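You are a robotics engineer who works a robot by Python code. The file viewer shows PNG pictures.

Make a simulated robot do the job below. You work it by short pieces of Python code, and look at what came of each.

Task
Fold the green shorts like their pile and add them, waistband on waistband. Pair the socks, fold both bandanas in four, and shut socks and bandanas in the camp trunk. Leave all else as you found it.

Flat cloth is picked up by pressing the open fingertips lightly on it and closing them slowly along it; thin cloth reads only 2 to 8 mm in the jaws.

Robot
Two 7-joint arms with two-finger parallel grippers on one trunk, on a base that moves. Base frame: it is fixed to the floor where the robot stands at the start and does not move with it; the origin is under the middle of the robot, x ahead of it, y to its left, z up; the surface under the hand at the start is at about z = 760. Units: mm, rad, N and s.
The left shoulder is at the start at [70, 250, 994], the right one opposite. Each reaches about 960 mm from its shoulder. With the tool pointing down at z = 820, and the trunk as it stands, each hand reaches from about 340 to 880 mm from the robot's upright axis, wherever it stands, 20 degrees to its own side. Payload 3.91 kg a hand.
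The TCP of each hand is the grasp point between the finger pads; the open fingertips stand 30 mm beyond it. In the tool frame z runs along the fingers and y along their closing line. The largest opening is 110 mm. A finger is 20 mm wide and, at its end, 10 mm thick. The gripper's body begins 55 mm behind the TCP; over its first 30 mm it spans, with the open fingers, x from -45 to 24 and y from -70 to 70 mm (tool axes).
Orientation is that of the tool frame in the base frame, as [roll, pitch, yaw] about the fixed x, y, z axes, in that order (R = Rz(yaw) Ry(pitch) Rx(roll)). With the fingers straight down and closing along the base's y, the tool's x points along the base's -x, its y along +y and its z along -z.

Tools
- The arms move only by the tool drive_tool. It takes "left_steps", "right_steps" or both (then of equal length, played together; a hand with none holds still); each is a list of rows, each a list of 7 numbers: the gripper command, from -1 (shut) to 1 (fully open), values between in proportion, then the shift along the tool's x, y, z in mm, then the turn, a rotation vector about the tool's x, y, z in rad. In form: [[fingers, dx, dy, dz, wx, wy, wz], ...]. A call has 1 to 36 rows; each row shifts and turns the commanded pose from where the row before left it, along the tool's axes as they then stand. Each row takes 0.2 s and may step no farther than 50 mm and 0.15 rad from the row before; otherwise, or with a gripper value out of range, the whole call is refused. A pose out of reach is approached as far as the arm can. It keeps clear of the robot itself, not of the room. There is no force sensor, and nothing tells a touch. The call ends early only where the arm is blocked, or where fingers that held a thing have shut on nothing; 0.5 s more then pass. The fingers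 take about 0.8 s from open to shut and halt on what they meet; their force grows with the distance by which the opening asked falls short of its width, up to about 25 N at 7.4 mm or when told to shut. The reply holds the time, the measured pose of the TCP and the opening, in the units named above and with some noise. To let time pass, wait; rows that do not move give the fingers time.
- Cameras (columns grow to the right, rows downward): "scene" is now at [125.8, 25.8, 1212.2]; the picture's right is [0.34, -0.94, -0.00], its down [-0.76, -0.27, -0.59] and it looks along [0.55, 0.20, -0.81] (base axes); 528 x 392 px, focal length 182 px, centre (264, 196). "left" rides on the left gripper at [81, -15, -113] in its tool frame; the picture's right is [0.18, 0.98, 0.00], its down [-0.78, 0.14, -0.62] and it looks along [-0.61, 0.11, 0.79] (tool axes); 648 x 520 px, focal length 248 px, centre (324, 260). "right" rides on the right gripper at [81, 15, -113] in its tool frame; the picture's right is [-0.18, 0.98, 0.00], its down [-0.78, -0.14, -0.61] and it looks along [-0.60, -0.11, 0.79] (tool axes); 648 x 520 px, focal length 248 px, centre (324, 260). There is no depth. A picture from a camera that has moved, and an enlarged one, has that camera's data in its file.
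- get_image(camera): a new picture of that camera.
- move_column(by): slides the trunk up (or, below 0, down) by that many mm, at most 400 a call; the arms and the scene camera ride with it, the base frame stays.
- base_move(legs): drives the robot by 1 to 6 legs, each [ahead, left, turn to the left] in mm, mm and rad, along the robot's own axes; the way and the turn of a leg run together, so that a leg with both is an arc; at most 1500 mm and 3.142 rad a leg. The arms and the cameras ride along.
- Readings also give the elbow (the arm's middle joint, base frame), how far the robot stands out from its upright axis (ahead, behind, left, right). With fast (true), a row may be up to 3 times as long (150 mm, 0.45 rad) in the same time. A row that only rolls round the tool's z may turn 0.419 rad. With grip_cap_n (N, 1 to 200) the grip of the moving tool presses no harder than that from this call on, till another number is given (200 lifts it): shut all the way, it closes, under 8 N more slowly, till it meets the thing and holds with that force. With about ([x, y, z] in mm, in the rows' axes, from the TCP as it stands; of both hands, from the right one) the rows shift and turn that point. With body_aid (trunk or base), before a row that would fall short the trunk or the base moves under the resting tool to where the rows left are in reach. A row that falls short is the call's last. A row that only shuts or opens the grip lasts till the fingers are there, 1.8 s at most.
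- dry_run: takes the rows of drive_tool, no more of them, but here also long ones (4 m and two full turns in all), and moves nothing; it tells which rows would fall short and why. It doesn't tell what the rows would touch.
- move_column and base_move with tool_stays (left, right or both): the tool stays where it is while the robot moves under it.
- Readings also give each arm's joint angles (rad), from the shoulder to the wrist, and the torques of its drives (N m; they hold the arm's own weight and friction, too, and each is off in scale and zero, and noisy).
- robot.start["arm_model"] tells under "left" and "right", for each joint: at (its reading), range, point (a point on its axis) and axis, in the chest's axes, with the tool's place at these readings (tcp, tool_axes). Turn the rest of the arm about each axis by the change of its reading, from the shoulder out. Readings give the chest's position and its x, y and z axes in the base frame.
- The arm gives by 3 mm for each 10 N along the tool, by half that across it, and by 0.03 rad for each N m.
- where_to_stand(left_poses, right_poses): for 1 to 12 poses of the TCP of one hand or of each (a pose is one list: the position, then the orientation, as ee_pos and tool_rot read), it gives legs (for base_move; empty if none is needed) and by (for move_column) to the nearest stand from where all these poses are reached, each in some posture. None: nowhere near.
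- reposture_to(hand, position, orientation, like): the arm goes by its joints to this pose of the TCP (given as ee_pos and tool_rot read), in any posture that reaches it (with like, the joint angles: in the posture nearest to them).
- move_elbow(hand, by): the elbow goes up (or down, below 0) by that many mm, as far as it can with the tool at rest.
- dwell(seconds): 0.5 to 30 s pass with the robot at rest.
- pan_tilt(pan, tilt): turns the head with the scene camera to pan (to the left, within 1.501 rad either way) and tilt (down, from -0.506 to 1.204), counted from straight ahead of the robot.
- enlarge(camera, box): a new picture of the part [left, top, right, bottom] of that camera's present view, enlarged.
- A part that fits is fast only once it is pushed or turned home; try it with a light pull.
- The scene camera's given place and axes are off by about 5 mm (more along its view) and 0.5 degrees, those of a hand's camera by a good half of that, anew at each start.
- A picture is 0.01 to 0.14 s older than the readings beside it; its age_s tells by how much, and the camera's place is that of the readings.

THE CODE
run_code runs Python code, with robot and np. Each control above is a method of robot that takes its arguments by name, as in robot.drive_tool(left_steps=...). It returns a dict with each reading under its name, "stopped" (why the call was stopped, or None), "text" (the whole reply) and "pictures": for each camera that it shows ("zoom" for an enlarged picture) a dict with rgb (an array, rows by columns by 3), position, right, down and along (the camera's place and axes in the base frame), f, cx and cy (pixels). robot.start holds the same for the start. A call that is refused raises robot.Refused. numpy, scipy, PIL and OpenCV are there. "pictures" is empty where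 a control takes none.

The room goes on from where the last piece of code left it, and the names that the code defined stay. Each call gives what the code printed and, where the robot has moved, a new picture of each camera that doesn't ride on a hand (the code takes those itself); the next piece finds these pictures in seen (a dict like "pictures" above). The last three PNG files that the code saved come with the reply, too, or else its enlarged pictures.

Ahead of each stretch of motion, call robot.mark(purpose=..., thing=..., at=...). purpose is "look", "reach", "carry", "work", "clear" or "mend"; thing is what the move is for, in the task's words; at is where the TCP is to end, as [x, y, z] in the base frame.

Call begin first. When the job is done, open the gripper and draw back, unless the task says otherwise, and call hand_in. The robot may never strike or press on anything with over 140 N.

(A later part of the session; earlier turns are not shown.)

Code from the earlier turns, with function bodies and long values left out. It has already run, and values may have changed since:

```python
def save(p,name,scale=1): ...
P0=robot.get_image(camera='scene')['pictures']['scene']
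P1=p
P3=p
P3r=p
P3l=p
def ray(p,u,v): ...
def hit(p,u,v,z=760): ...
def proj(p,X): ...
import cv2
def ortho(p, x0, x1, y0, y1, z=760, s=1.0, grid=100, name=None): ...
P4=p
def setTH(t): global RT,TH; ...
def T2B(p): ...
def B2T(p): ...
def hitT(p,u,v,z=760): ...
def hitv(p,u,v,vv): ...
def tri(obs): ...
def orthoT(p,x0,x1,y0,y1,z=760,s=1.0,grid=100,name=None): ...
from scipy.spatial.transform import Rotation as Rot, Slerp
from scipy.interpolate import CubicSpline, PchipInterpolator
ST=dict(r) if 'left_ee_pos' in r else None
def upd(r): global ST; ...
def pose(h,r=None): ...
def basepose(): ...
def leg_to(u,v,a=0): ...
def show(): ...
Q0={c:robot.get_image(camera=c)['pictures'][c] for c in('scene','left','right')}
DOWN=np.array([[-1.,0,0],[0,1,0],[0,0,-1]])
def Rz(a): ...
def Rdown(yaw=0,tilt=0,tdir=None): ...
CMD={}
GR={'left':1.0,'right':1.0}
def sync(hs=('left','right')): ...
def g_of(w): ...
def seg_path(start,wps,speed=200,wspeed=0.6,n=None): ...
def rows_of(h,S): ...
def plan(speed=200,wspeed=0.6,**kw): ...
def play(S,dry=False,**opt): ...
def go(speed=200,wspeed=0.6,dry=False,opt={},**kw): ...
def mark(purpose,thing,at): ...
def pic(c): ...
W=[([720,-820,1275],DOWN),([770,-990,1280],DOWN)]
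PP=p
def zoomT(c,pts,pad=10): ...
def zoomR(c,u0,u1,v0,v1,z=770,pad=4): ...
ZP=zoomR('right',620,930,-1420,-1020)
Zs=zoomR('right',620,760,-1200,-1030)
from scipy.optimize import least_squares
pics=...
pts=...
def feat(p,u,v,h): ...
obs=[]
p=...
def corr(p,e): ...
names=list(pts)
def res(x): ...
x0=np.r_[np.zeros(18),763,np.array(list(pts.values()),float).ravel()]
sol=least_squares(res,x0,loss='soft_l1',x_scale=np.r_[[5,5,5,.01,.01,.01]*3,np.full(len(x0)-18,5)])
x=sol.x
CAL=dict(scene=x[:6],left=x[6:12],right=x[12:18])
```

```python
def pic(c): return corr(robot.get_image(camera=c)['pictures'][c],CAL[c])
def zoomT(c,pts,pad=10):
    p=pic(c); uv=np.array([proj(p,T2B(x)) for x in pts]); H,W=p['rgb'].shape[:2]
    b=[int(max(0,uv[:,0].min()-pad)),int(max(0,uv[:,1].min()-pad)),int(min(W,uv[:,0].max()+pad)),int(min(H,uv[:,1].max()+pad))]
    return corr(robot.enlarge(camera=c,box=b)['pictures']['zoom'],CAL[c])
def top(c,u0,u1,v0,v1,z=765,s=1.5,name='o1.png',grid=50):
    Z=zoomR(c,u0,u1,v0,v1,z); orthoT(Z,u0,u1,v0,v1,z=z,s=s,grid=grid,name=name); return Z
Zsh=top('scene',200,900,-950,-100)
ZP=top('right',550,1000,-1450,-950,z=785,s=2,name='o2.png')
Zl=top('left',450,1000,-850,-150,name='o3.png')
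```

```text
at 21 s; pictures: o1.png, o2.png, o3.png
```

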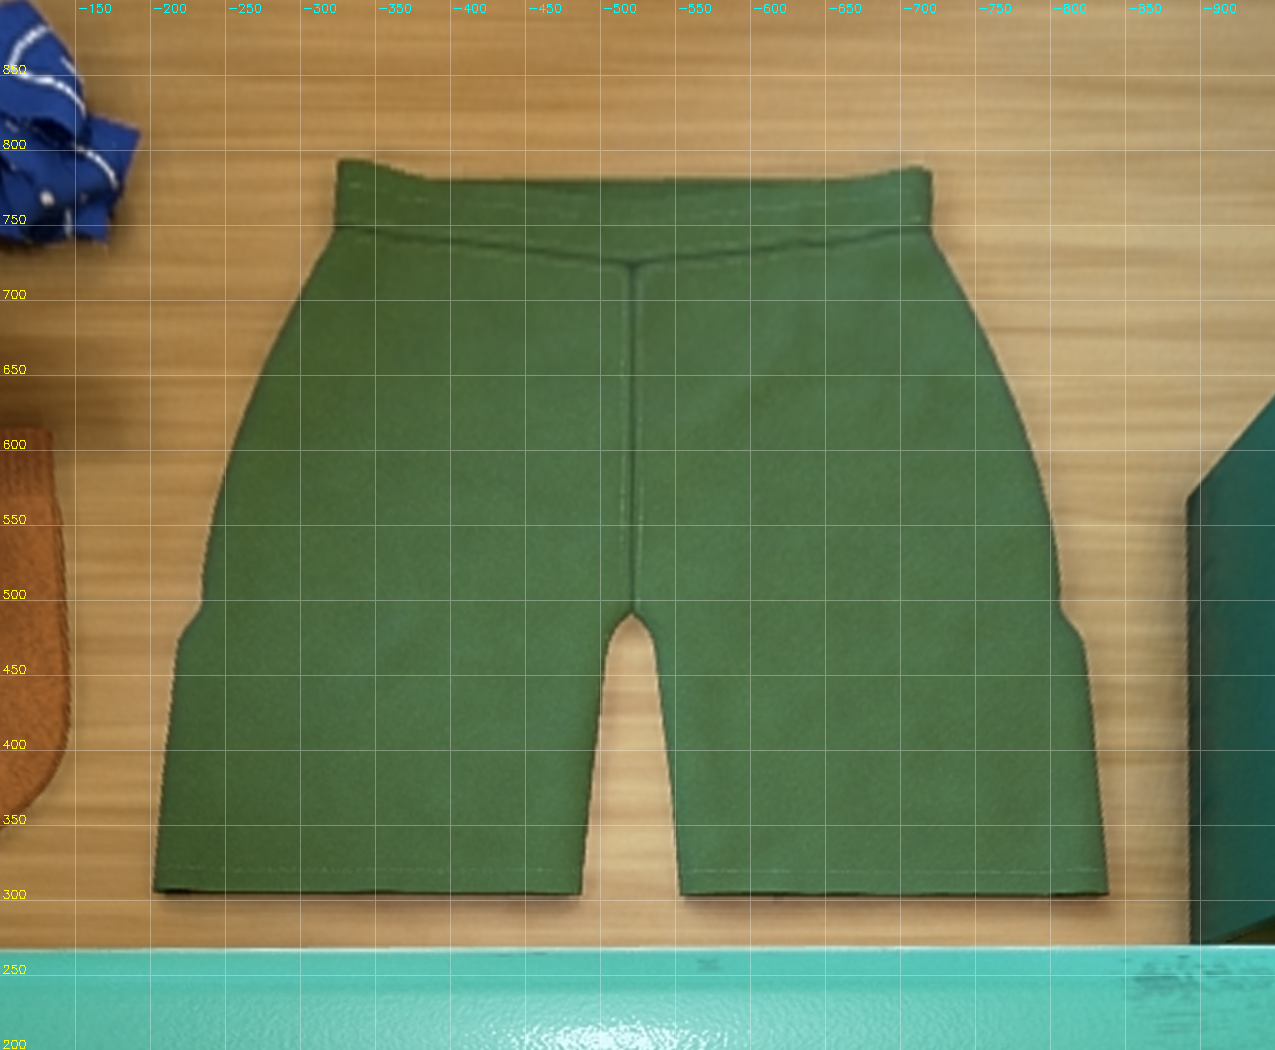

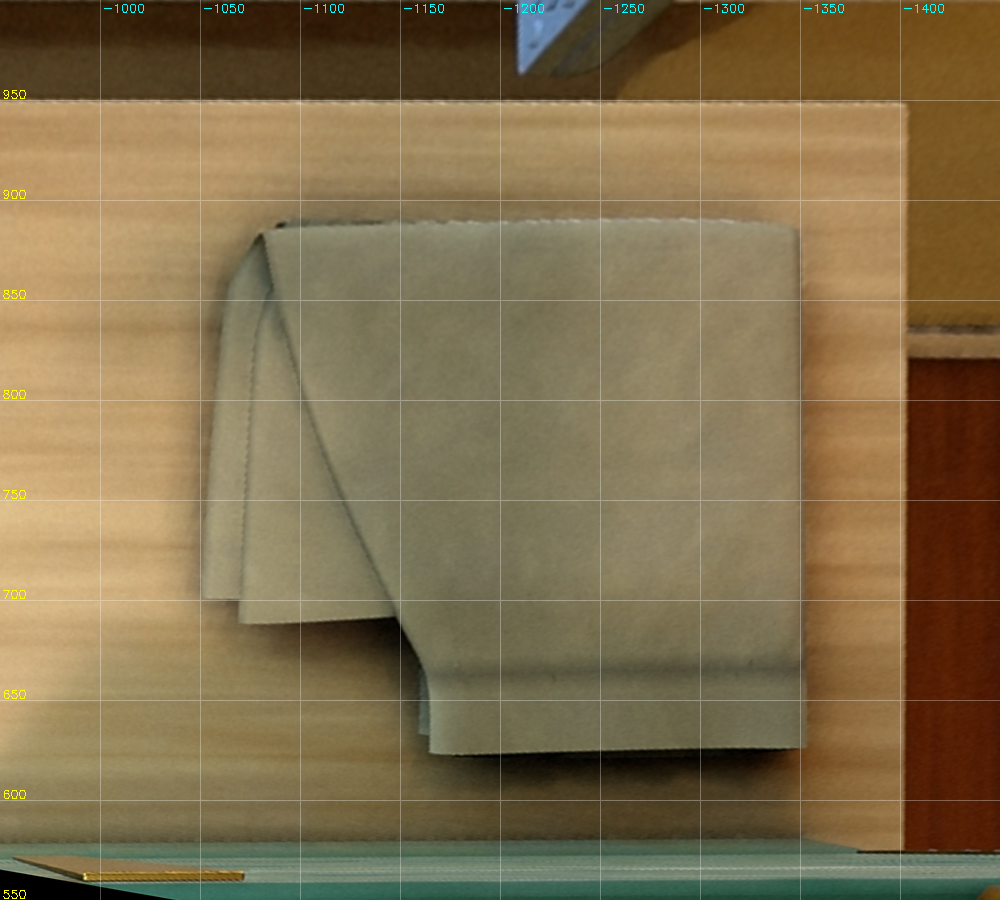

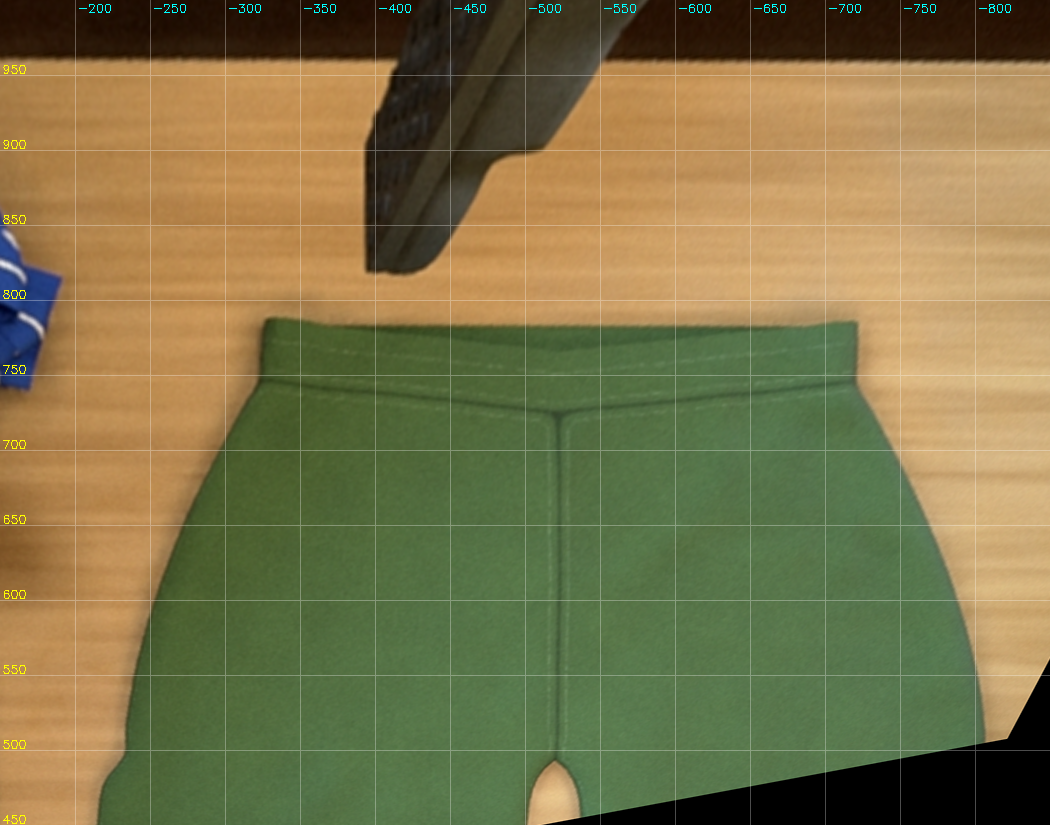

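```python
AM=robot.start['arm_model']
def rodr(a,t):
    K=np.array([[0,-a[2],a[1]],[a[2],0,-a[0]],[-a[1],a[0],0]]);return np.eye(3)+np.sin(t)*K+(1-np.cos(t))*K@K
AMn={h:dict(at=np.array(m['at']),pt=np.array(m['point']),ax=np.array(m['axis'])/np.linalg.norm(m['axis'],axis=1)[:,None],tcp=np.array(m['tcp']),R=np.array(m['tool_axes']).T,rng=np.array(m['range'])) for h,m in AM.items()}
def fk(h,q):
    m=AMn[h];R=np.eye(3);t=np.zeros(3);P=[];A=[]
    for i in range(7):
        P.append(R@m['pt'][i]+t);A.append(R@m['ax'][i])
        Ri=rodr(m['ax'][i],q[i]-m['at'][i]); t=t+R@(m['pt'][i]-Ri@m['pt'][i]); R=R@Ri
    return R@m['tcp']+t,R@m['R'],np.array(P),np.array(A)
def chestT(st):
    u,v,a,z=st; R=Rz(a)@np.array([[1,0,0.0041],[0,1,0],[-0.0041,0,1]]); return np.array([u,v,z])+Rz(a)@[5,0,0],R
def ik(h,st,p,R,q0,qn=None,it=30):
    c,C=chestT(st); p=C.T@(p-c);R=C.T@R;q=np.array(q0,float);m=AMn[h]
    for k in range(it):
        x,X,P,A=fk(h,q); e=np.r_[p-x,Rot.from_matrix(R@X.T).as_rotvec()*200]
        if np.linalg.norm(e)<0.5 and k>1:break
        J=np.vstack([np.cross(A,x-P).T,A.T*200])
        Ji=J.T@np.linalg.inv(J@J.T+100*np.eye(6)); dq=Ji@e
        if qn is not None and k<3: dq+=(np.eye(7)-Ji@J)@(qn-q)*0.3
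        dq*=min(1,0.3/np.abs(dq).max()); q=np.clip(q+dq,m['rng'][:,0]+.03,m['rng'][:,1]-.03)
    x,X,P,A=fk(h,q)
    return q,np.linalg.norm(np.r_[p-x,Rot.from_matrix(R@X.T).as_rotvec()*200])
def spheres(h,st,q):
    c,C=chestT(st);x,X,P,A=fk(h,q);S=[]
    for a,b,r,n in((P[1],P[3],62,7),(P[3],P[5],52,8),(P[5],x-90*X[:,2],48,3)):
        for t in np.linspace(0,1,n):S.append([*(a+(b-a)*t),r])
    for o,r in(((-10,45,-85),36),((-10,-45,-85),36),((81,15 if h=='right' else -15,-113),25),((0,0,-25),25),((0,0,15),18)):S.append([*(x+X@o),r])
    S=np.array(S);S[:,:3]=S[:,:3]@C.T+c;return S
def boxd(S,lo,hi): return (np.linalg.norm(np.maximum(0,np.maximum(np.array(lo)-S[:,:3],S[:,:3]-np.array(hi))),axis=1)-S[:,3]).min()
def lidd(S):
    a=0.17;R=rodr([0,1,0],a);Q=S.copy();Q[:,:3]=(S[:,:3]-[570,0,890])@R
    return min(boxd(Q,[-8,-1352,0],[8,-890,312]),boxd(Q,[-8,-1170,300],[15,-1070,360]))
def armd(A,B): return (np.linalg.norm(A[:,None,:3]-B[None,:,:3],axis=2)-A[:,None,3]-B[None,:,3]).min()
def stand(): return (*basepose(),ST['chest position'][2])
QN={h:np.array(robot.start[h+'_joint angles']) for h in('left','right')}
def check(st,S,q0=None,verbose=False):
    q={h:np.array(q0[h] if q0 else QN[h]) for h in S};n=len(next(iter(S.values())));err=0;da=dl=dc=1e9;mw=0
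    for i in range(n):
        sp={}
        for h in S:
            q[h],e=ik(h,st,S[h][i][0],S[h][i][1],q[h],QN[h],it=60 if i==0 else 20);err=max(err,e);sp[h]=spheres(h,st,q[h]);dl=min(dl,lidd(sp[h]))
            c,C=chestT(st);Q=sp[h][7:].copy();Q[:,:3]=(Q[:,:3]-c)@C;dc=min(dc,boxd(Q,[-130,-175,-600],[140,175,110]))
        if len(sp)==2:da=min(da,armd(sp['left'],sp['right']))
        if verbose:print(i,{h:(q[h].round(2).tolist(),sp[h][6,:3].round().tolist()) for h in S},round(err,1),round(da),round(dl))
    return round(err,1),round(da),round(dl),round(dc)
for h in('left','right'):
    x,X,P,A=fk(h,ST[h+'_joint angles']);c,C=chestT(stand());print(C@x+c,pose(h)[0],C@P[3]+c)
def tcp(tip,R): return np.array(tip,float)-30*R[:,2]
def lean(R,a,d):
    "rotate so that the fingers point more toward table direction d"
    return Rot.from_rotvec(np.array([np.sin(d),-np.cos(d),0])*a).as_matrix()@R
def foldpath(u,v0,vc,R0,endlean=0.6,k=0.8,n=9,z0=762,z1=778):
    r=vc-v0;out=[]
    for s in np.linspace(0,1,n):
        th=np.pi*s;R=lean(R0,endlean*np.clip((s-0.3)/0.6,0,1),-np.pi/2)
        out.append((tcp([u,vc-r*np.cos(th),z0+(z1-z0)*s+k*r*np.sin(th)],R),R,-1))
    return out
import time;t0=time.time();resu=[]
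for far in('left','right'):
  near='right' if far=='left' else 'left'
  for a in((0,-0.3,-0.55) if far=='left' else (0,0.3)):
    for u0 in(-33,):
      for v0 in(-400,-490,-580):
        for z in(1000,1120,1240):
          for tilt in(0.35,0.7):
            S={far:foldpath(752,-703,-521,Rdown(0,tilt),n=7),near:foldpath(345,-815,-521,Rdown(0),n=7)}
            c=check((u0,v0,a,z),S)
            if c[0]<3:print(far,a,u0,v0,z,tilt,c)
print(time.time()-t0)
```

```text
[ 568.9 -211.1 1293.4] [ 578.9 -213.7 1289.8] [ 305.6   45.2 1426.5]
[ 737.8 -937.1 1260.9] [ 743.3 -941.1 1256.3] [ 371.2 -959.7 1389.9]
3.659064531326294
at 21 s; pictures: none, as the robot has not moved
```

```python
t0=time.time();resu=[]
for far in('left','right'):
  near='right' if far=='left' else 'left'
  for a in((0,-0.3,-0.55) if far=='left' else (0,0.3)):
    for u0 in(-33,30):
      for v0 in(-330,-410,-490,-580):
        for z in(1000,1150):
          for tilt in(0.6,):
            S={far:foldpath(752,-703,-521,Rdown(0,tilt),n=7,endlean=0.5),near:foldpath(345,-815,-521,Rdown(0),n=7,endlean=0.5)}
            c=check((u0,v0,a,z),S)
            resu.append((c[0],far,a,u0,v0,z,tilt,c,check((u0,v0,a,z),{far:S[far]})[0]))
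resu.sort(key=lambda x:x[0])
for r_ in resu[:25]:print(r_)
print(time.time()-t0)
```

```text
(np.float64(71.6), 'left', -0.3, -33, -330, 1000, 0.6, (np.float64(71.6), 52, 174, 83), np.float64(45.7))
(np.float64(75.0), 'left', -0.3, 30, -330, 1000, 0.6, (np.float64(75.0), 29, 140, 21), np.float64(0.5))
(np.float64(84.4), 'right', 0, 30, -490, 1150, 0.6, (np.float64(84.4), 33, 30, 64), np.float64(62.1))
(np.float64(89.8), 'right', 0, 30, -490, 1000, 0.6, (np.float64(89.8), -1, 21, 64), np.float64(3.7))
(np.float64(90.2), 'left', -0.3, 30, -330, 1150, 0.6, (np.float64(90.2), 37, 161, 33), np.float64(90.2))
(np.float64(93.3), 'right', 0.3, 30, -580, 1150, 0.6, (np.float64(93.3), 57, -20, 24), np.float64(0.3))
(np.float64(106.9), 'right', 0.3, -33, -580, 1150, 0.6, (np.float64(106.9), 74, 9, 85), np.float64(78.8))
(np.float64(107.4), 'right', 0, -33, -490, 1000, 0.6, (np.float64(107.4), 0, 41, 127), np.float64(107.4))
(np.float64(114.4), 'right', 0.3, -33, -580, 1000, 0.6, (np.float64(114.4), 42, 1, 85), np.float64(0.5))
(np.float64(116.0), 'right', 0.3, 30, -580, 1000, 0.6, (np.float64(116.0), 19, -25, 24), np.float64(0.5))
(np.float64(116.4), 'left', 0, 30, -410, 1150, 0.6, (np.float64(116.4), 17, 113, 64), np.float64(116.4))
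(np.float64(129.3), 'left', 0, 30, -410, 1000, 0.6, (np.float64(129.3), 23, 152, 64), np.float64(129.3))
(np.float64(136.1), 'left', 0, -33, -490, 1000, 0.6, (np.float64(136.1), -17, 160, 127), np.float64(25.8))
(np.float64(142.1), 'left', 0, 30, -490, 1000, 0.6, (np.float64(142.1), -6, 130, 64), np.float64(0.4))
(np.float64(144.3), 'right', 0, 30, -580, 1000, 0.6, (np.float64(144.3), 19, -4, 64), np.float64(144.3))
(np.float64(148.7), 'left', 0, 30, -490, 1150, 0.6, (np.float64(148.7), 15, 90, 64), np.float64(0.5))
(np.float64(152.6), 'left', 0, -33, -490, 1150, 0.6, (np.float64(152.6), 2, 143, 127), np.float64(79.2))
(np.float64(158.6), 'left', -0.55, 30, -330, 1150, 0.6, (np.float64(158.6), 78, 140, 23), np.float64(0.5))
(np.float64(168.7), 'left', -0.3, 30, -410, 1150, 0.6, (np.float64(168.7), 73, 139, 26), np.float64(0.5))
(np.float64(175.5), 'left', -0.3, 30, -410, 1000, 0.6, (np.float64(175.5), 41, 139, 26), np.float64(0.5))
(np.float64(175.5), 'left', -0.55, 30, -330, 1000, 0.6, (np.float64(175.5), 54, 139, 22), np.float64(0.5))
(np.float64(179.3), 'left', -0.3, -33, -410, 1000, 0.6, (np.float64(179.3), 45, 139, 86), np.float64(0.4))
(np.float64(182.7), 'left', -0.55, -33, -330, 1150, 0.6, (np.float64(182.7), 98, 139, 76), np.float64(0.4))
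(np.float64(183.9), 'left', -0.3, -33, -410, 1150, 0.6, (np.float64(183.9), 64, 139, 86), np.float64(0.4))
(np.float64(189.3), 'left', -0.55, -33, -330, 1000, 0.6, (np.float64(189.3), 88, 139, 76), np.float64(0.5))
4.375312566757202
at 21 s; pictures: none, as the robot has not moved
```

```python
for h,st in(('right',(-33,-490,0,1000)),('left',(-33,-490,0,1000)),('left',(-33,-580,0.3,1000))):
    print(h,st);check(st,{h:foldpath(345,-815,-521,Rdown(0),n=7,endlean=0.5)},verbose=True)
print(AMn['left']['rng'].tolist())
```

```text
right (-33, -490, 0, 1000)
0 {'right': ([1.54, 1.35, -1.6, 2.4, 1.52, -1.53, 1.05], [145.0, -1126.0, 996.0])} 0.0 1000000000 174
1 {'right': ([1.77, 1.21, -1.43, 2.38, 1.85, -1.74, 1.2], [195.0, -1107.0, 1034.0])} 0.1 1000000000 174
2 {'right': ([1.94, 0.82, -1.36, 2.25, 2.08, -1.8, 1.5], [303.0, -1021.0, 1108.0])} 0.1 1000000000 174
3 {'right': ([2.06, 0.33, -1.43, 1.98, 2.14, -1.82, 1.71], [377.0, -852.0, 1182.0])} 0.2 1000000000 173
4 {'right': ([2.05, -0.11, -1.51, 1.61, 2.09, -1.86, 1.75], [389.0, -676.0, 1182.0])} 0.2 1000000000 173
5 {'right': ([1.89, -0.37, -1.6, 1.24, 1.95, -1.94, 1.7], [385.0, -576.0, 1115.0])} 54.8 1000000000 173
6 {'right': ([1.57, -0.37, -1.66, 1.1, 1.67, -1.98, 1.7], [404.0, -576.0, 1000.0])} 136.1 1000000000 173
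left (-33, -490, 0, 1000)
0 {'left': ([1.57, -0.37, -1.62, 1.25, 1.58, -1.53, 1.73], [403.0, -404.0, 998.0])} 75.4 1000000000 125
1 {'left': ([1.82, -0.37, -1.51, 1.35, 1.81, -1.58, 1.74], [391.0, -404.0, 1093.0])} 75.4 1000000000 125
2 {'left': ([1.99, -0.09, -1.45, 1.64, 1.99, -1.59, 1.77], [399.0, -296.0, 1165.0])} 75.4 1000000000 125
3 {'left': ([2.03, 0.36, -1.4, 2.0, 2.08, -1.51, 1.71], [378.0, -118.0, 1174.0])} 75.4 1000000000 125
4 {'left': ([1.96, 0.86, -1.4, 2.26, 2.11, -1.45, 1.47], [291.0, 51.0, 1109.0])} 75.4 1000000000 125
5 {'left': ([1.79, 1.31, -1.5, 2.37, 2.03, -1.34, 1.07], [157.0, 141.0, 1029.0])} 75.4 1000000000 125
6 {'left': ([1.62, 1.46, -1.73, 2.36, 1.84, -1.11, 0.81], [101.0, 155.0, 1001.0])} 75.4 1000000000 125
left (-33, -580, 0.3, 1000)
0 {'left': ([1.54, -0.37, -1.6, 1.39, 1.54, -1.56, 1.64], [358.0, -369.0, 987.0])} 114.4 1000000000 135
1 {'left': ([1.86, -0.37, -1.49, 1.45, 1.84, -1.55, 1.61], [343.0, -373.0, 1107.0])} 114.4 1000000000 135
2 {'left': ([2.01, -0.15, -1.41, 1.67, 2.01, -1.58, 1.56], [323.0, -292.0, 1168.0])} 114.4 1000000000 135
3 {'left': ([1.99, 0.29, -1.38, 1.93, 2.09, -1.54, 1.42], [271.0, -126.0, 1164.0])} 114.4 1000000000 135
4 {'left': ([1.88, 0.73, -1.39, 2.07, 2.1, -1.51, 1.12], [170.0, 7.0, 1099.0])} 114.4 1000000000 135
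5 {'left': ([1.71, 1.05, -1.47, 2.09, 2.06, -1.42, 0.76], [66.0, 65.0, 1032.0])} 114.4 1000000000 135
6 {'left': ([1.53, 1.14, -1.6, 2.05, 1.95, -1.24, 0.53], [31.0, 74.0, 992.0])} 114.4 1000000000 135
[[-1.15192, 2.96706], [-0.40143, 2.56563], [-2.56563, 2.56563], [0.03491, 2.51327], [-2.86234, 2.86234], [-2.00713, 2.00713], [-3.00197, 3.00197]]
at 21 s; pictures: none, as the robot has not moved
```

```python
def fold2(tilt=0.5,D=200,el=0.5,vc=-521):
    RL=Rdown(0,tilt);RR=Rdown(0)
    def P(u,dv,z,R,l):
        Q=lean(R,l,-np.pi/2);return (tcp([u,vc+dv,z],Q),Q,-1)
    A={'left':[P(752,-182,762,RL,0),P(752,-165,815,RL,0),P(752,-D/2,885,RL,0)],'right':[P(345,-294,762,RR,0),P(345,-250,870,RR,0),P(345,-D/2,995,RR,0)]}
    C={'left':[P(752,D/2,885,RL,0),P(752,155,830,RL,el*.6),P(752,182,780,RL,el)],'right':[P(345,D/2,995,RR,0),P(345,235,890,RR,el*.6),P(345,294,780,RR,el)]}
    return A,C
for u0 in(-30,0):
  for v0 in(-540,-570):
    for z in(1000,1080,1160):
      for tilt in(0.3,0.55):
        A,C=fold2(tilt)
        a=check((u0,v0,0,z),A);c=check((u0,v0+200,0,z),C);print(u0,v0,z,tilt,[float(x) for x in a],[float(x) for x in c])
```

```text
-30 -540 1000 0.3 [35.6, 121.0, 169.0, 126.0] [0.4, 4.0, 200.0, 124.0]
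-30 -540 1000 0.55 [0.4, 126.0, 141.0, 126.0] [0.4, 21.0, 200.0, 124.0]
-30 -540 1080 0.3 [82.1, 126.0, 169.0, 124.0] [0.3, 16.0, 191.0, 124.0]
-30 -540 1080 0.55 [0.4, 127.0, 141.0, 124.0] [0.4, 29.0, 191.0, 124.0]
-30 -540 1160 0.3 [41.4, 125.0, 162.0, 124.0] [0.4, 30.0, 186.0, 124.0]
-30 -540 1160 0.55 [0.4, 125.0, 141.0, 124.0] [0.5, 40.0, 186.0, 124.0]
-30 -570 1000 0.3 [0.5, 125.0, 156.0, 124.0] [0.5, -7.0, 188.0, 124.0]
-30 -570 1000 0.55 [0.5, 127.0, 141.0, 124.0] [0.5, 10.0, 188.0, 124.0]
-30 -570 1080 0.3 [0.4, 129.0, 154.0, 124.0] [0.5, 6.0, 178.0, 123.0]
-30 -570 1080 0.55 [0.4, 128.0, 141.0, 124.0] [0.5, 19.0, 178.0, 123.0]
-30 -570 1160 0.3 [68.3, 129.0, 145.0, 124.0] [0.5, 22.0, 173.0, 124.0]
-30 -570 1160 0.55 [0.4, 126.0, 141.0, 124.0] [0.5, 32.0, 173.0, 124.0]
0 -540 1000 0.3 [14.9, 151.0, 156.0, 97.0] [0.5, 10.0, 177.0, 94.0]
0 -540 1000 0.55 [14.9, 143.0, 141.0, 97.0] [0.5, 23.0, 177.0, 94.0]
0 -540 1080 0.3 [15.6, 154.0, 141.0, 94.0] [0.2, 21.0, 167.0, 94.0]
0 -540 1080 0.55 [15.6, 144.0, 141.0, 94.0] [0.4, 29.0, 167.0, 94.0]
0 -540 1160 0.3 [25.2, 154.0, 130.0, 94.0] [0.3, 46.0, 160.0, 94.0]
0 -540 1160 0.55 [5.7, 143.0, 130.0, 94.0] [0.5, 47.0, 160.0, 94.0]
0 -570 1000 0.3 [16.2, 152.0, 145.0, 95.0] [0.4, -3.0, 166.0, 94.0]
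0 -570 1000 0.55 [16.2, 143.0, 141.0, 95.0] [0.4, 11.0, 166.0, 94.0]
0 -570 1080 0.3 [11.3, 155.0, 126.0, 94.0] [0.2, 10.0, 155.0, 94.0]
0 -570 1080 0.55 [11.3, 143.0, 126.0, 94.0] [0.4, 18.0, 155.0, 94.0]
0 -570 1160 0.3 [1.2, 156.0, 113.0, 94.0] [0.4, 38.0, 149.0, 94.0]
0 -570 1160 0.55 [1.2, 143.0, 113.0, 94.0] [0.5, 38.0, 149.0, 94.0]
at 21 s; pictures: none, as the robot has not moved
```

```python
RL=Rdown(0,0.5);RR=Rdown(0)
off=np.array([0,55,204.])
Lp=tcp([750,-703,850],RL);Rp=np.array([345,-800,925.])
mark('reach','green shorts',Lp)
S=plan(left=[(Lp+off,RL,g_of(52))],right=[([670,-770,1255],DOWN,0.6),(Rp+off,RR,g_of(46))],speed=220)
print(check(stand(),S,{h:ST[h+'_joint angles'] for h in S}))
r=play(S,dry=True)
if 'short' not in r['text']:
    play(S)
    upd(robot.base_move(legs=[leg_to(-30,-545,0)]))
    upd(robot.move_column(by=-204));sync();show()
    save(pic('left'),'left.png',1.5);save(pic('right'),'right.png',1.5)
```

```text
(np.float64(0.5), 116, 91, 140)
every row is in reach
left at [ 734.1 -646.7 1081.1] err [-1.5  1.3  0.8] rot err 0.002 w 51.1 elbow [ 424.5 -348.6 1317.9]
right at [ 344.3 -744.4 1129.9] err [-0.7  0.6  0.9] rot err 0.004 w 45.1 elbow [  226.2 -1095.   1336. ]
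left [ 735.7 -706.9  878.1] z [0.48, -0.0, -0.88] y [0.0, 1.0, 0.0] w 51.1 elbow [ 427.8 -407.5 1113.9] q [1.508, -0.23, -1.785, 0.771, 1.21, -1.14, 1.143]
right [ 345.1 -802.1  926. ] z [-0.0, -0.0, -1.0] y [0.01, 1.0, -0.0] w 45.1 elbow [  224.6 -1151.9  1132.1] q [1.517, 1.14, -1.599, 2.45, 1.491, -1.539, 1.316]
base [-26.271, -547.81, -0.002] chest z 1142.1 t 30.3 stopped None
at 30 s; pictures: scene, left.png, right.png
```

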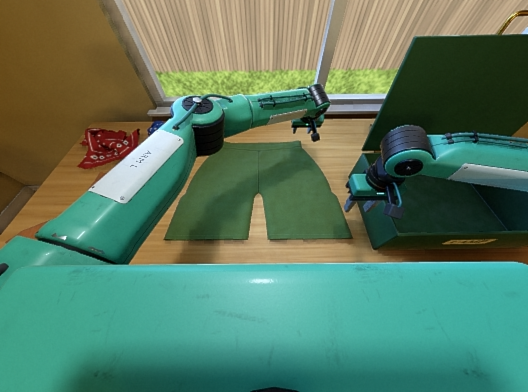

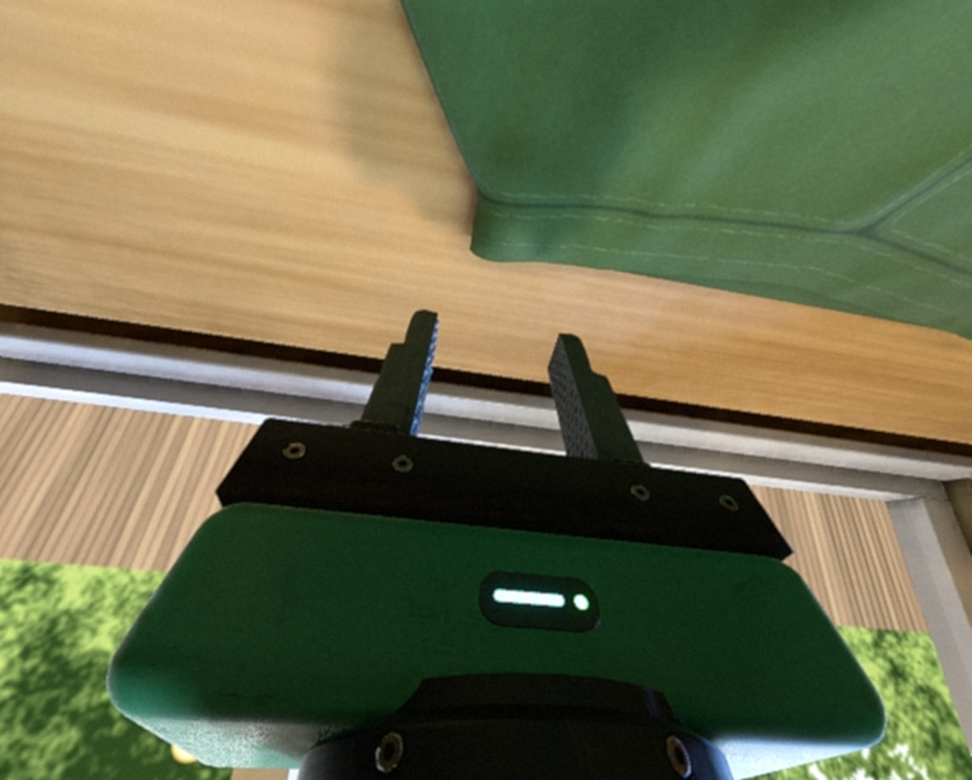

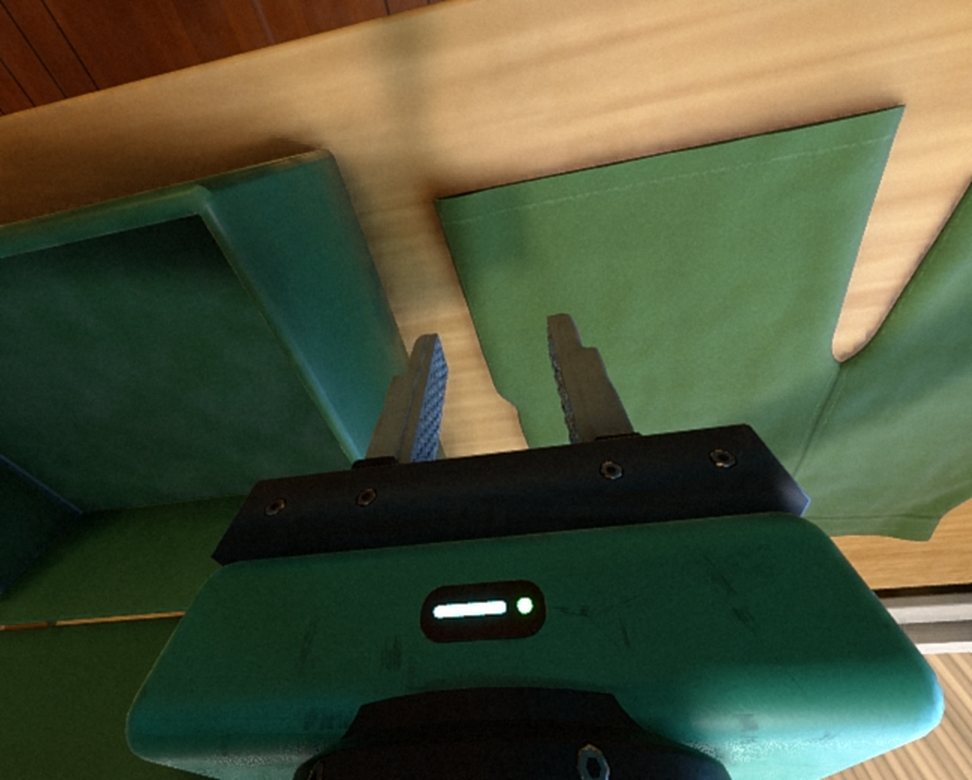

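```python
pl=pic('left');pr=pic('right')
def tips(h,p):
    x,R=pose(h);w=ST[h+'_gripper_width']/2
    return [(proj(p,T2B(x+R@np.array([a,s*w,30])))*1.5).round().tolist() for s in(-1,1) for a in(10,-10)]
print('L tips',tips('left',pl));print('R tips',tips('right',pr))
print('waist corner',hitT(pl,471/1.5,248/1.5,768),hitT(pl,478/1.5,185/1.5,764))
print('hem corner',hitT(pr,436/1.5,199/1.5,763),'inner',hitT(pr,905/1.5,105/1.5,763),'trunk foot',hitT(pr,330/1.5,150/1.5,760),hitT(pr,400/1.5,340/1.5,760),'top',hitT(pr,212/1.5,200/1.5,890),hitT(pr,205/1.5,215/1.5,890))
print('trunk top tri',tri([(pr,208/1.5,200/1.5),(corr(P3r,CAL['right']),76/1.5,294/1.5)]))
x,R=pose('right')
for u,v in((212,555),(810,502),(128,725),(943,700),(215,570),(805,515)):
    o=R.T@(B2T(pr['position'])-x);d=R.T@B2T(ray(pr,u/1.5,v/1.5));print((u,v),[ (o+d*(xx-o[0])/d[0]).round().tolist() for xx in(12,24,30)])
```

```text
L tips [[434.0, 311.0], [430.0, 352.0], [553.0, 330.0], [541.0, 369.0]]
R tips [[449.0, 333.0], [459.0, 371.0], [553.0, 317.0], [556.0, 357.0]]
waist corner [ 783.3 -720.2  768. ] [ 743.9 -721.5  764. ]
hem corner [ 303.8 -837.3  763. ] inner [ 304.5 -553.9  763. ] trunk foot [ 265.1 -896.5  760. ] [ 404.7 -896.5  760. ] top [ 269.7 -897.6  890. ] [ 273.8 -903.3  890. ]
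trunk top tri (array([ 268.2, -899.9,  887.1]), [array([ 0.4, -3.1]), array([0.3, 0.9])])
(212, 555) [[12.0, -71.0, -67.0], [24.0, -58.0, -75.0], [30.0, -52.0, -78.0]]
(810, 502) [[12.0, 60.0, -68.0], [24.0, 51.0, -75.0], [30.0, 47.0, -79.0]]
(128, 725) [[12.0, -67.0, -98.0], [24.0, -55.0, -100.0], [30.0, -49.0, -101.0]]
(943, 700) [[12.0, 57.0, -98.0], [24.0, 49.0, -101.0], [30.0, 45.0, -102.0]]
(215, 570) [[12.0, -68.0, -71.0], [24.0, -56.0, -78.0], [30.0, -49.0, -81.0]]
(805, 515) [[12.0, 57.0, -70.0], [24.0, 49.0, -77.0], [30.0, 45.0, -81.0]]
at 30 s; pictures: none, as the robot has not moved
```

```python
def force(h,tau0,r=None):
    r=r or ST
    x,X,P,A=fk(h,r[h+'_joint angles']);J=np.cross(A,(x+30*X[:,2]-P)/1000)
    return np.linalg.lstsq(J,np.array(r[h+'_joint torques'])-tau0,rcond=None)[0]
mark('reach','green shorts',tcp([760,-702,765],RL))
go(left=[(tcp([760,-702,790],RL),RL),(tcp([760,-702,772],RL),RL)],right=[([340,-818,850],RR),(tcp([340,-818,767],RR),RR)],speed=120)
T0={h:np.array(ST[h+'_joint torques']) for h in('left','right')}
go(left=[(tcp([760,-702,763],RL),RL)],right=[(tcp([340,-818,758],RR),RR)],speed=25)
print({h:force(h,T0[h]) for h in T0})
save(pic('left'),'left.png',1.5);save(pic('right'),'right.png',1.5)
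```

```text
left at [ 745.8 -702.7  797.5] err [ 0.2 -0.7 -0.8] rot err 0.004 w 51.1 elbow [ 411.2 -434.4 1060. ]
right at [ 339.4 -818.2  797.4] err [-0.6 -0.2  0.4] rot err 0.002 w 45.1 elbow [  213.5 -1153.1  1084. ]
left at [ 745.3 -702.6  795.5] err [-0.3 -0.6  6.2] rot err 0.015 w 51.1 elbow [ 408.7 -437.7 1058.2]
right at [ 340.  -818.1  791.3] err [-0.  -0.1  3.3] rot err 0.006 w 45.1 elbow [  213.7 -1152.2  1082.1]
{'left': array([  1.2,  -0.5, -14.7]), 'right': array([-3.4, -1.1, -3.7])}
at 34 s; pictures: scene, left.png, right.png
```

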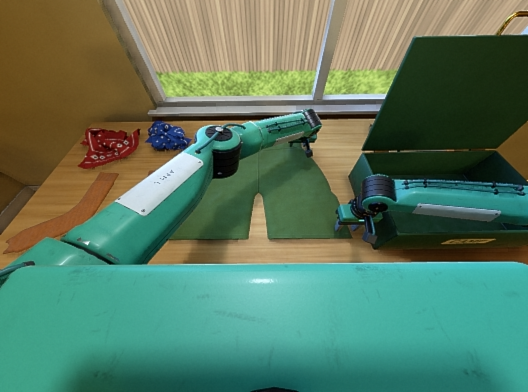

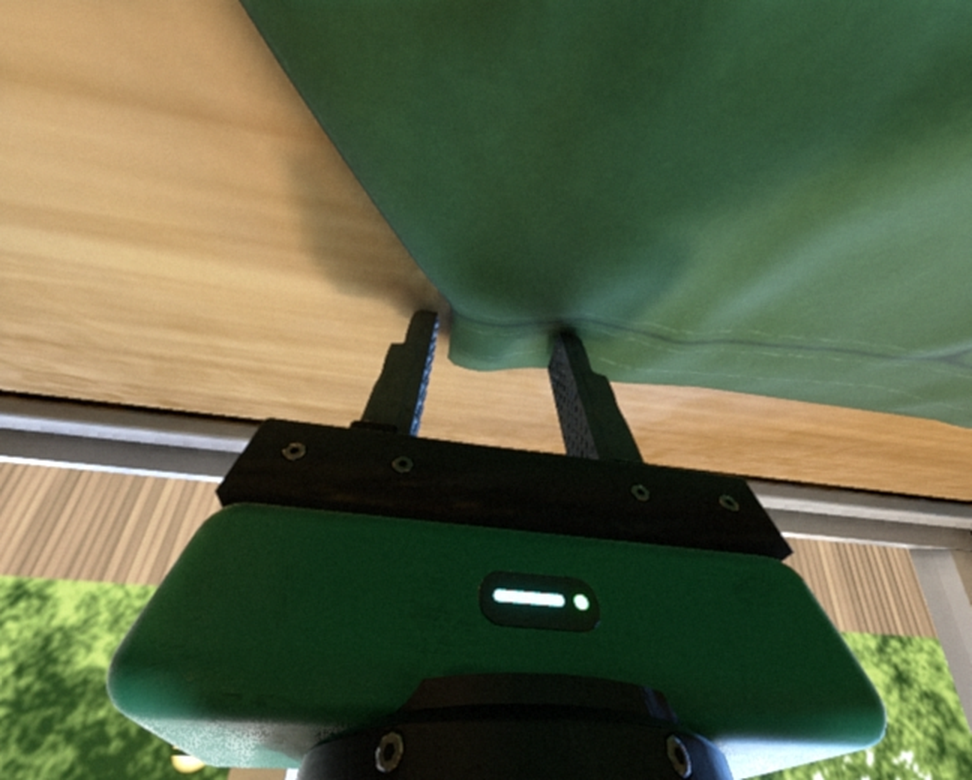

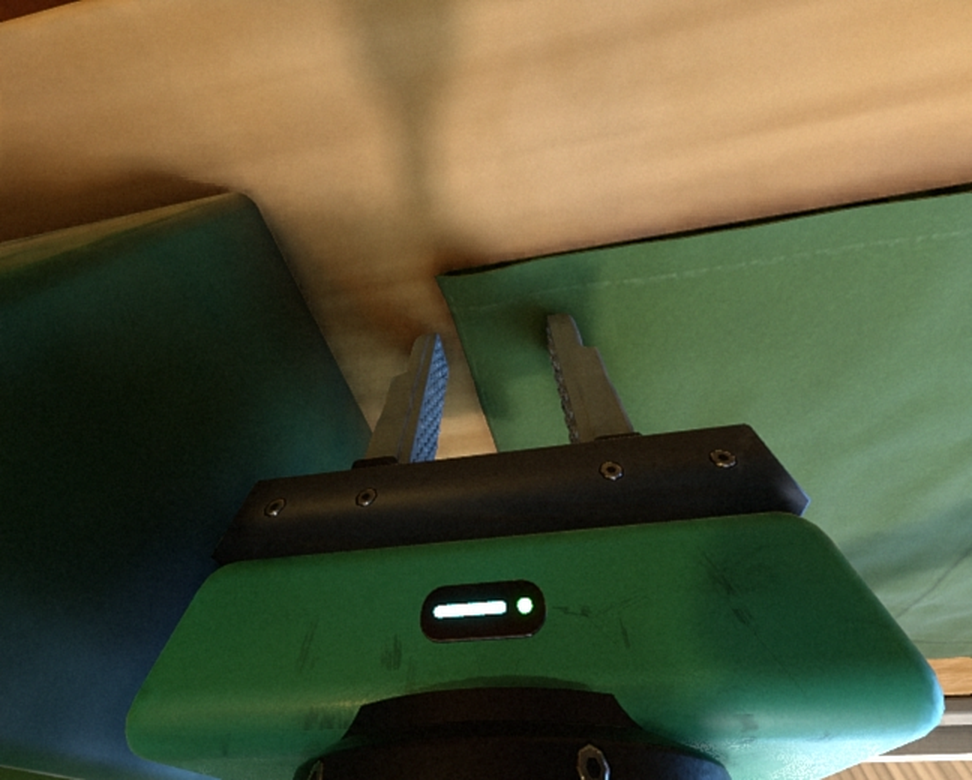

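```python
def pinch(spec,n=7,wend=5):
    """spec: hand -> (shift direction (unit, table frame) or None, dz). closes over n rows"""
    S={}
    for h,(d,dz) in spec.items():
        p,R=CMD[h];w0=(GR[h]+1)*55;d=np.zeros(3) if d is None else np.array(d,float);L=[]
        for i in range(1,n+1):
            w=w0*(1-i/n); sh=(w0-max(w,wend))/2
            L.append((p+d*sh+np.array([0,0,dz])*min(1,i/2),R,g_of(w)))
        L+=[L[-1]]*2;S[h]=L
    return play(S)
mark('work','green shorts',[340,-798,790])
pinch({'left':((0,1,0),3),'right':((0,1,0),0)})
save(pic('left'),'left.png',1.5);save(pic('right'),'right.png',1.5)
```

```text
left at [ 743.8 -681.7  796.4] err [-1.9 -3.2  4.1] rot err 0.005 w 7.4 elbow [ 421.7 -406.3 1067.1]
right at [ 340.4 -798.4  791.3] err [ 0.4 -0.9  3.3] rot err 0.008 w 6.5 elbow [  232.9 -1141.4  1074.1]
at 36 s; pictures: scene, left.png, right.png
```

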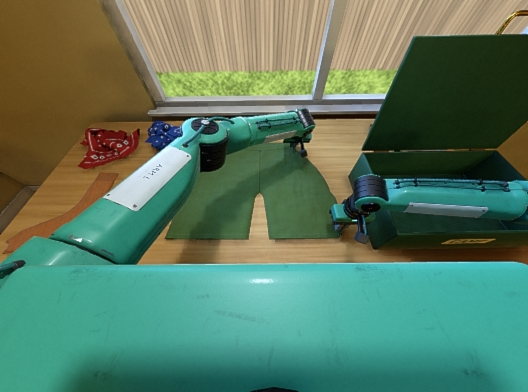

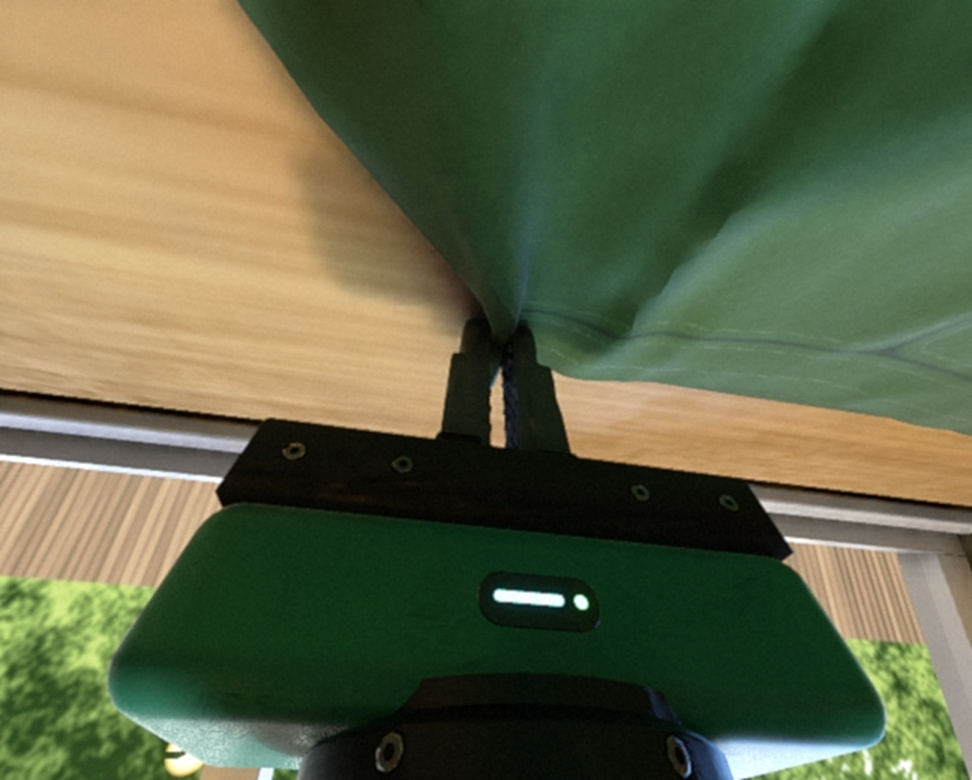

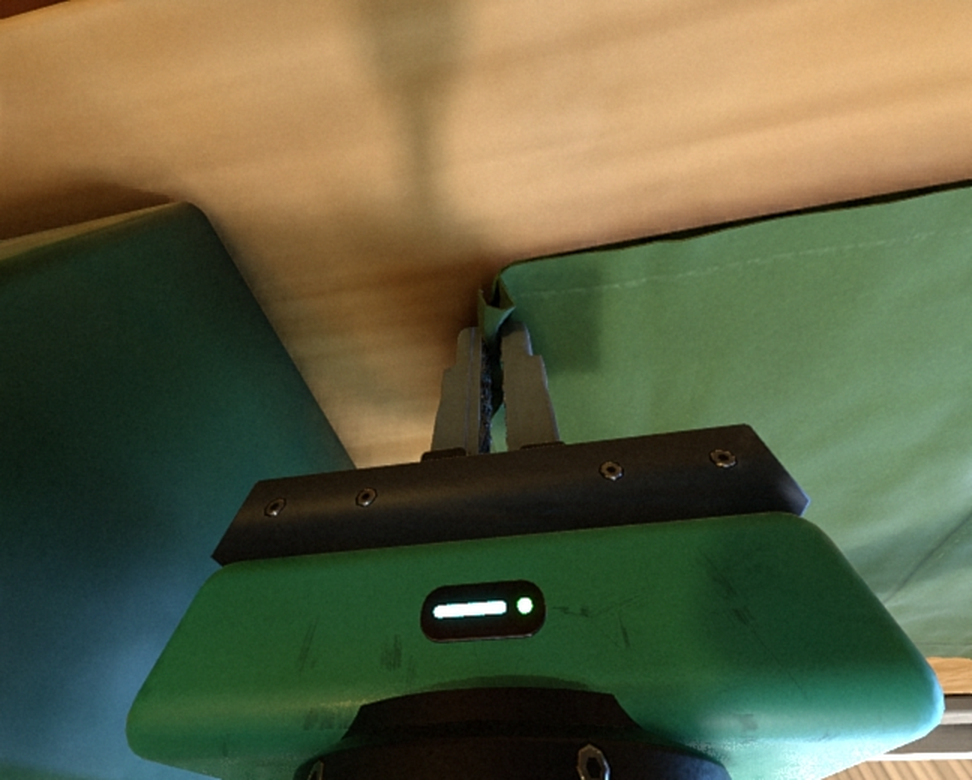

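```python
show()
vc=-521
def P(u,dv,z,R,l=0):
    Q=lean(R,l,-np.pi/2);return (tcp([u,vc+dv,z],Q),Q,-1)
mark('work','green shorts',[340,-636,1015])
S=plan(left=[P(759,-150,805,RL),P(757,-115,858,RL)],right=[P(341,-240,865,RR),P(343,-115,985,RR)],speed=150)
r=play(S,dry=True)
if 'short' not in r['text']:
    play(S)
    save(pic('left'),'left.png',1.2);save(pic('right'),'right.png',1.2)
    save(zoomR('scene',200,900,-950,-100),'z1.png',2)
```

```text
left [ 743.8 -681.7  796.4] z [0.48, -0.0, -0.88] y [0.0, 1.0, 0.0] w 7.4 elbow [ 421.7 -406.3 1067.1] q [1.391, -0.227, -1.847, 0.686, 1.169, -1.021, 1.122]
right [ 340.4 -798.4  791.3] z [0.01, 0.01, -1.0] y [0.0, 1.0, 0.01] w 6.5 elbow [  232.9 -1141.4  1074.1] q [1.255, 1.084, -1.77, 2.349, 1.114, -1.342, 1.33]
base [-26.271, -547.81, -0.002] chest z 1141.0 t 35.6 stopped None
every row is in reach
left at [ 741.9 -636.5  883.9] err [-0.8 -0.5 -0.4] rot err 0.005 w 7.4 elbow [ 442.2 -336.  1127.1]
right at [ 342.8 -636.7 1014.7] err [-0.2 -0.7 -0.3] rot err 0.005 w 3.4 elbow [  382.4 -1002.4  1180.8]
at 39 s; pictures: scene, left.png, right.png, z1.png
```

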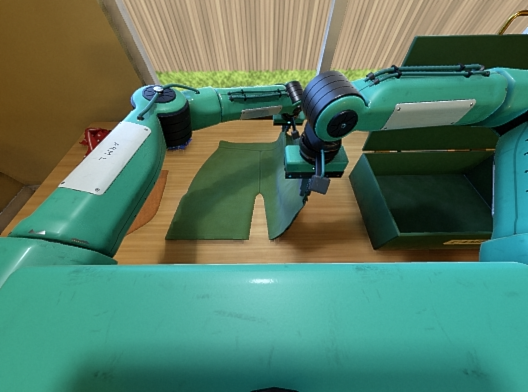

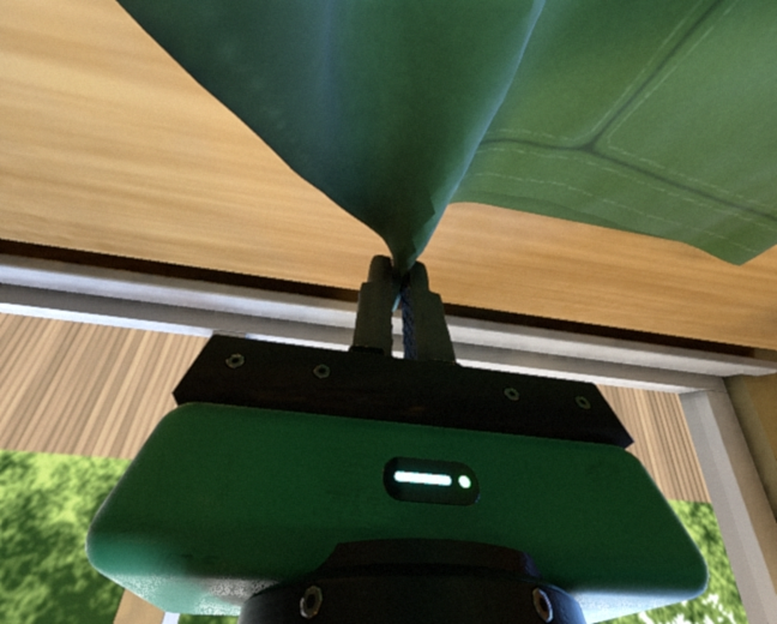

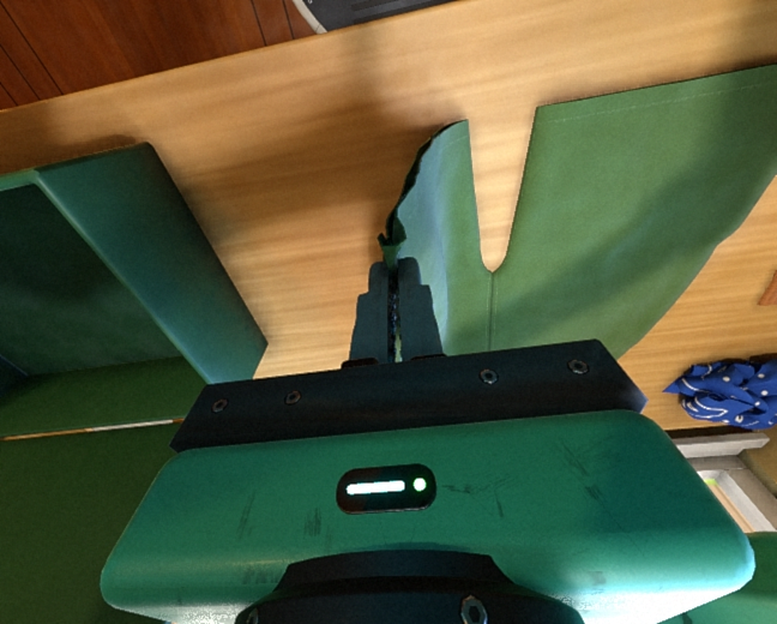

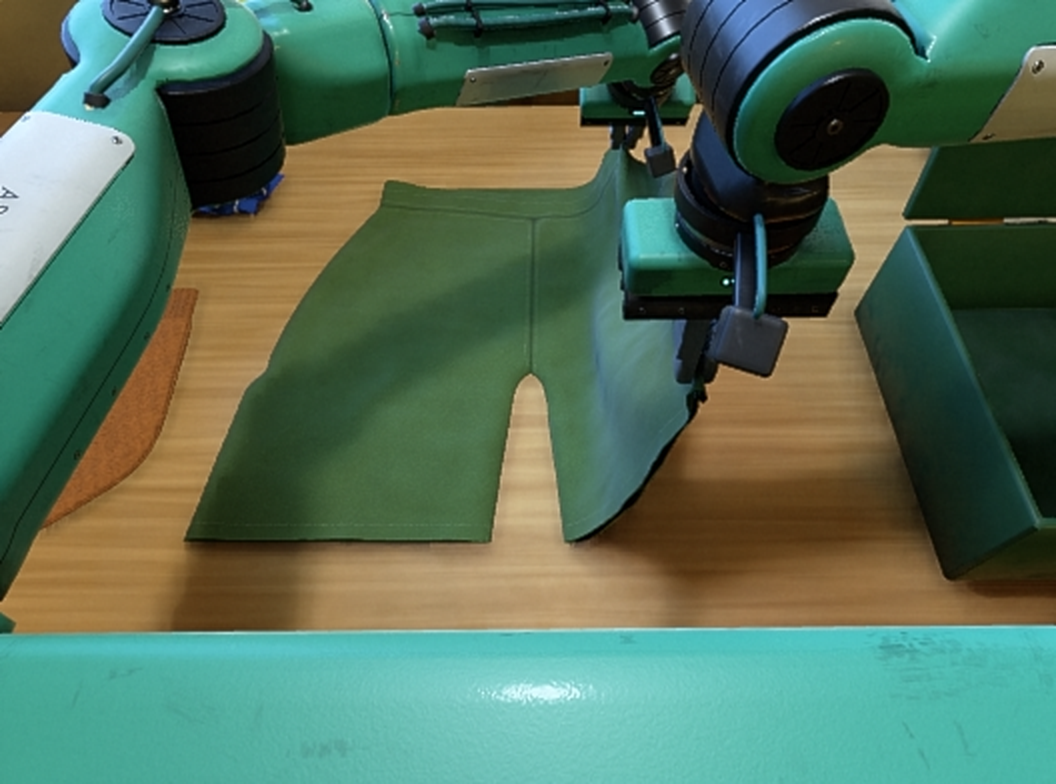

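```python
mark('work','green shorts',[343,-406,1015])
u0,v0,a0=basepose()
upd(robot.base_move(legs=[leg_to(u0,v0+230,0)]));sync();show()
save(zoomR('scene',200,900,-750,-50),'z1.png',2)
save(pic('left'),'left.png',1.2);save(pic('right'),'right.png',1.2)
```

```text
left [ 743.1 -404.1  883.5] z [0.48, 0.0, -0.88] y [-0.0, 1.0, 0.0] w 7.4 elbow [ 441.9 -104.5 1127. ] q [1.545, -0.045, -1.799, 0.986, 1.204, -1.14, 1.176]
right [ 343.5 -405.6 1014.3] z [-0.0, 0.0, -1.0] y [-0.0, 1.0, 0.0] w 3.4 elbow [ 385.8 -772.5 1180.1] q [1.677, 0.586, -1.461, 2.328, 1.749, -1.63, 1.749]
base [-24.826, -317.665, 0.0] chest z 1141.2 t 40.9 stopped None
at 41 s; pictures: scene, z1.png, left.png, right.png
```

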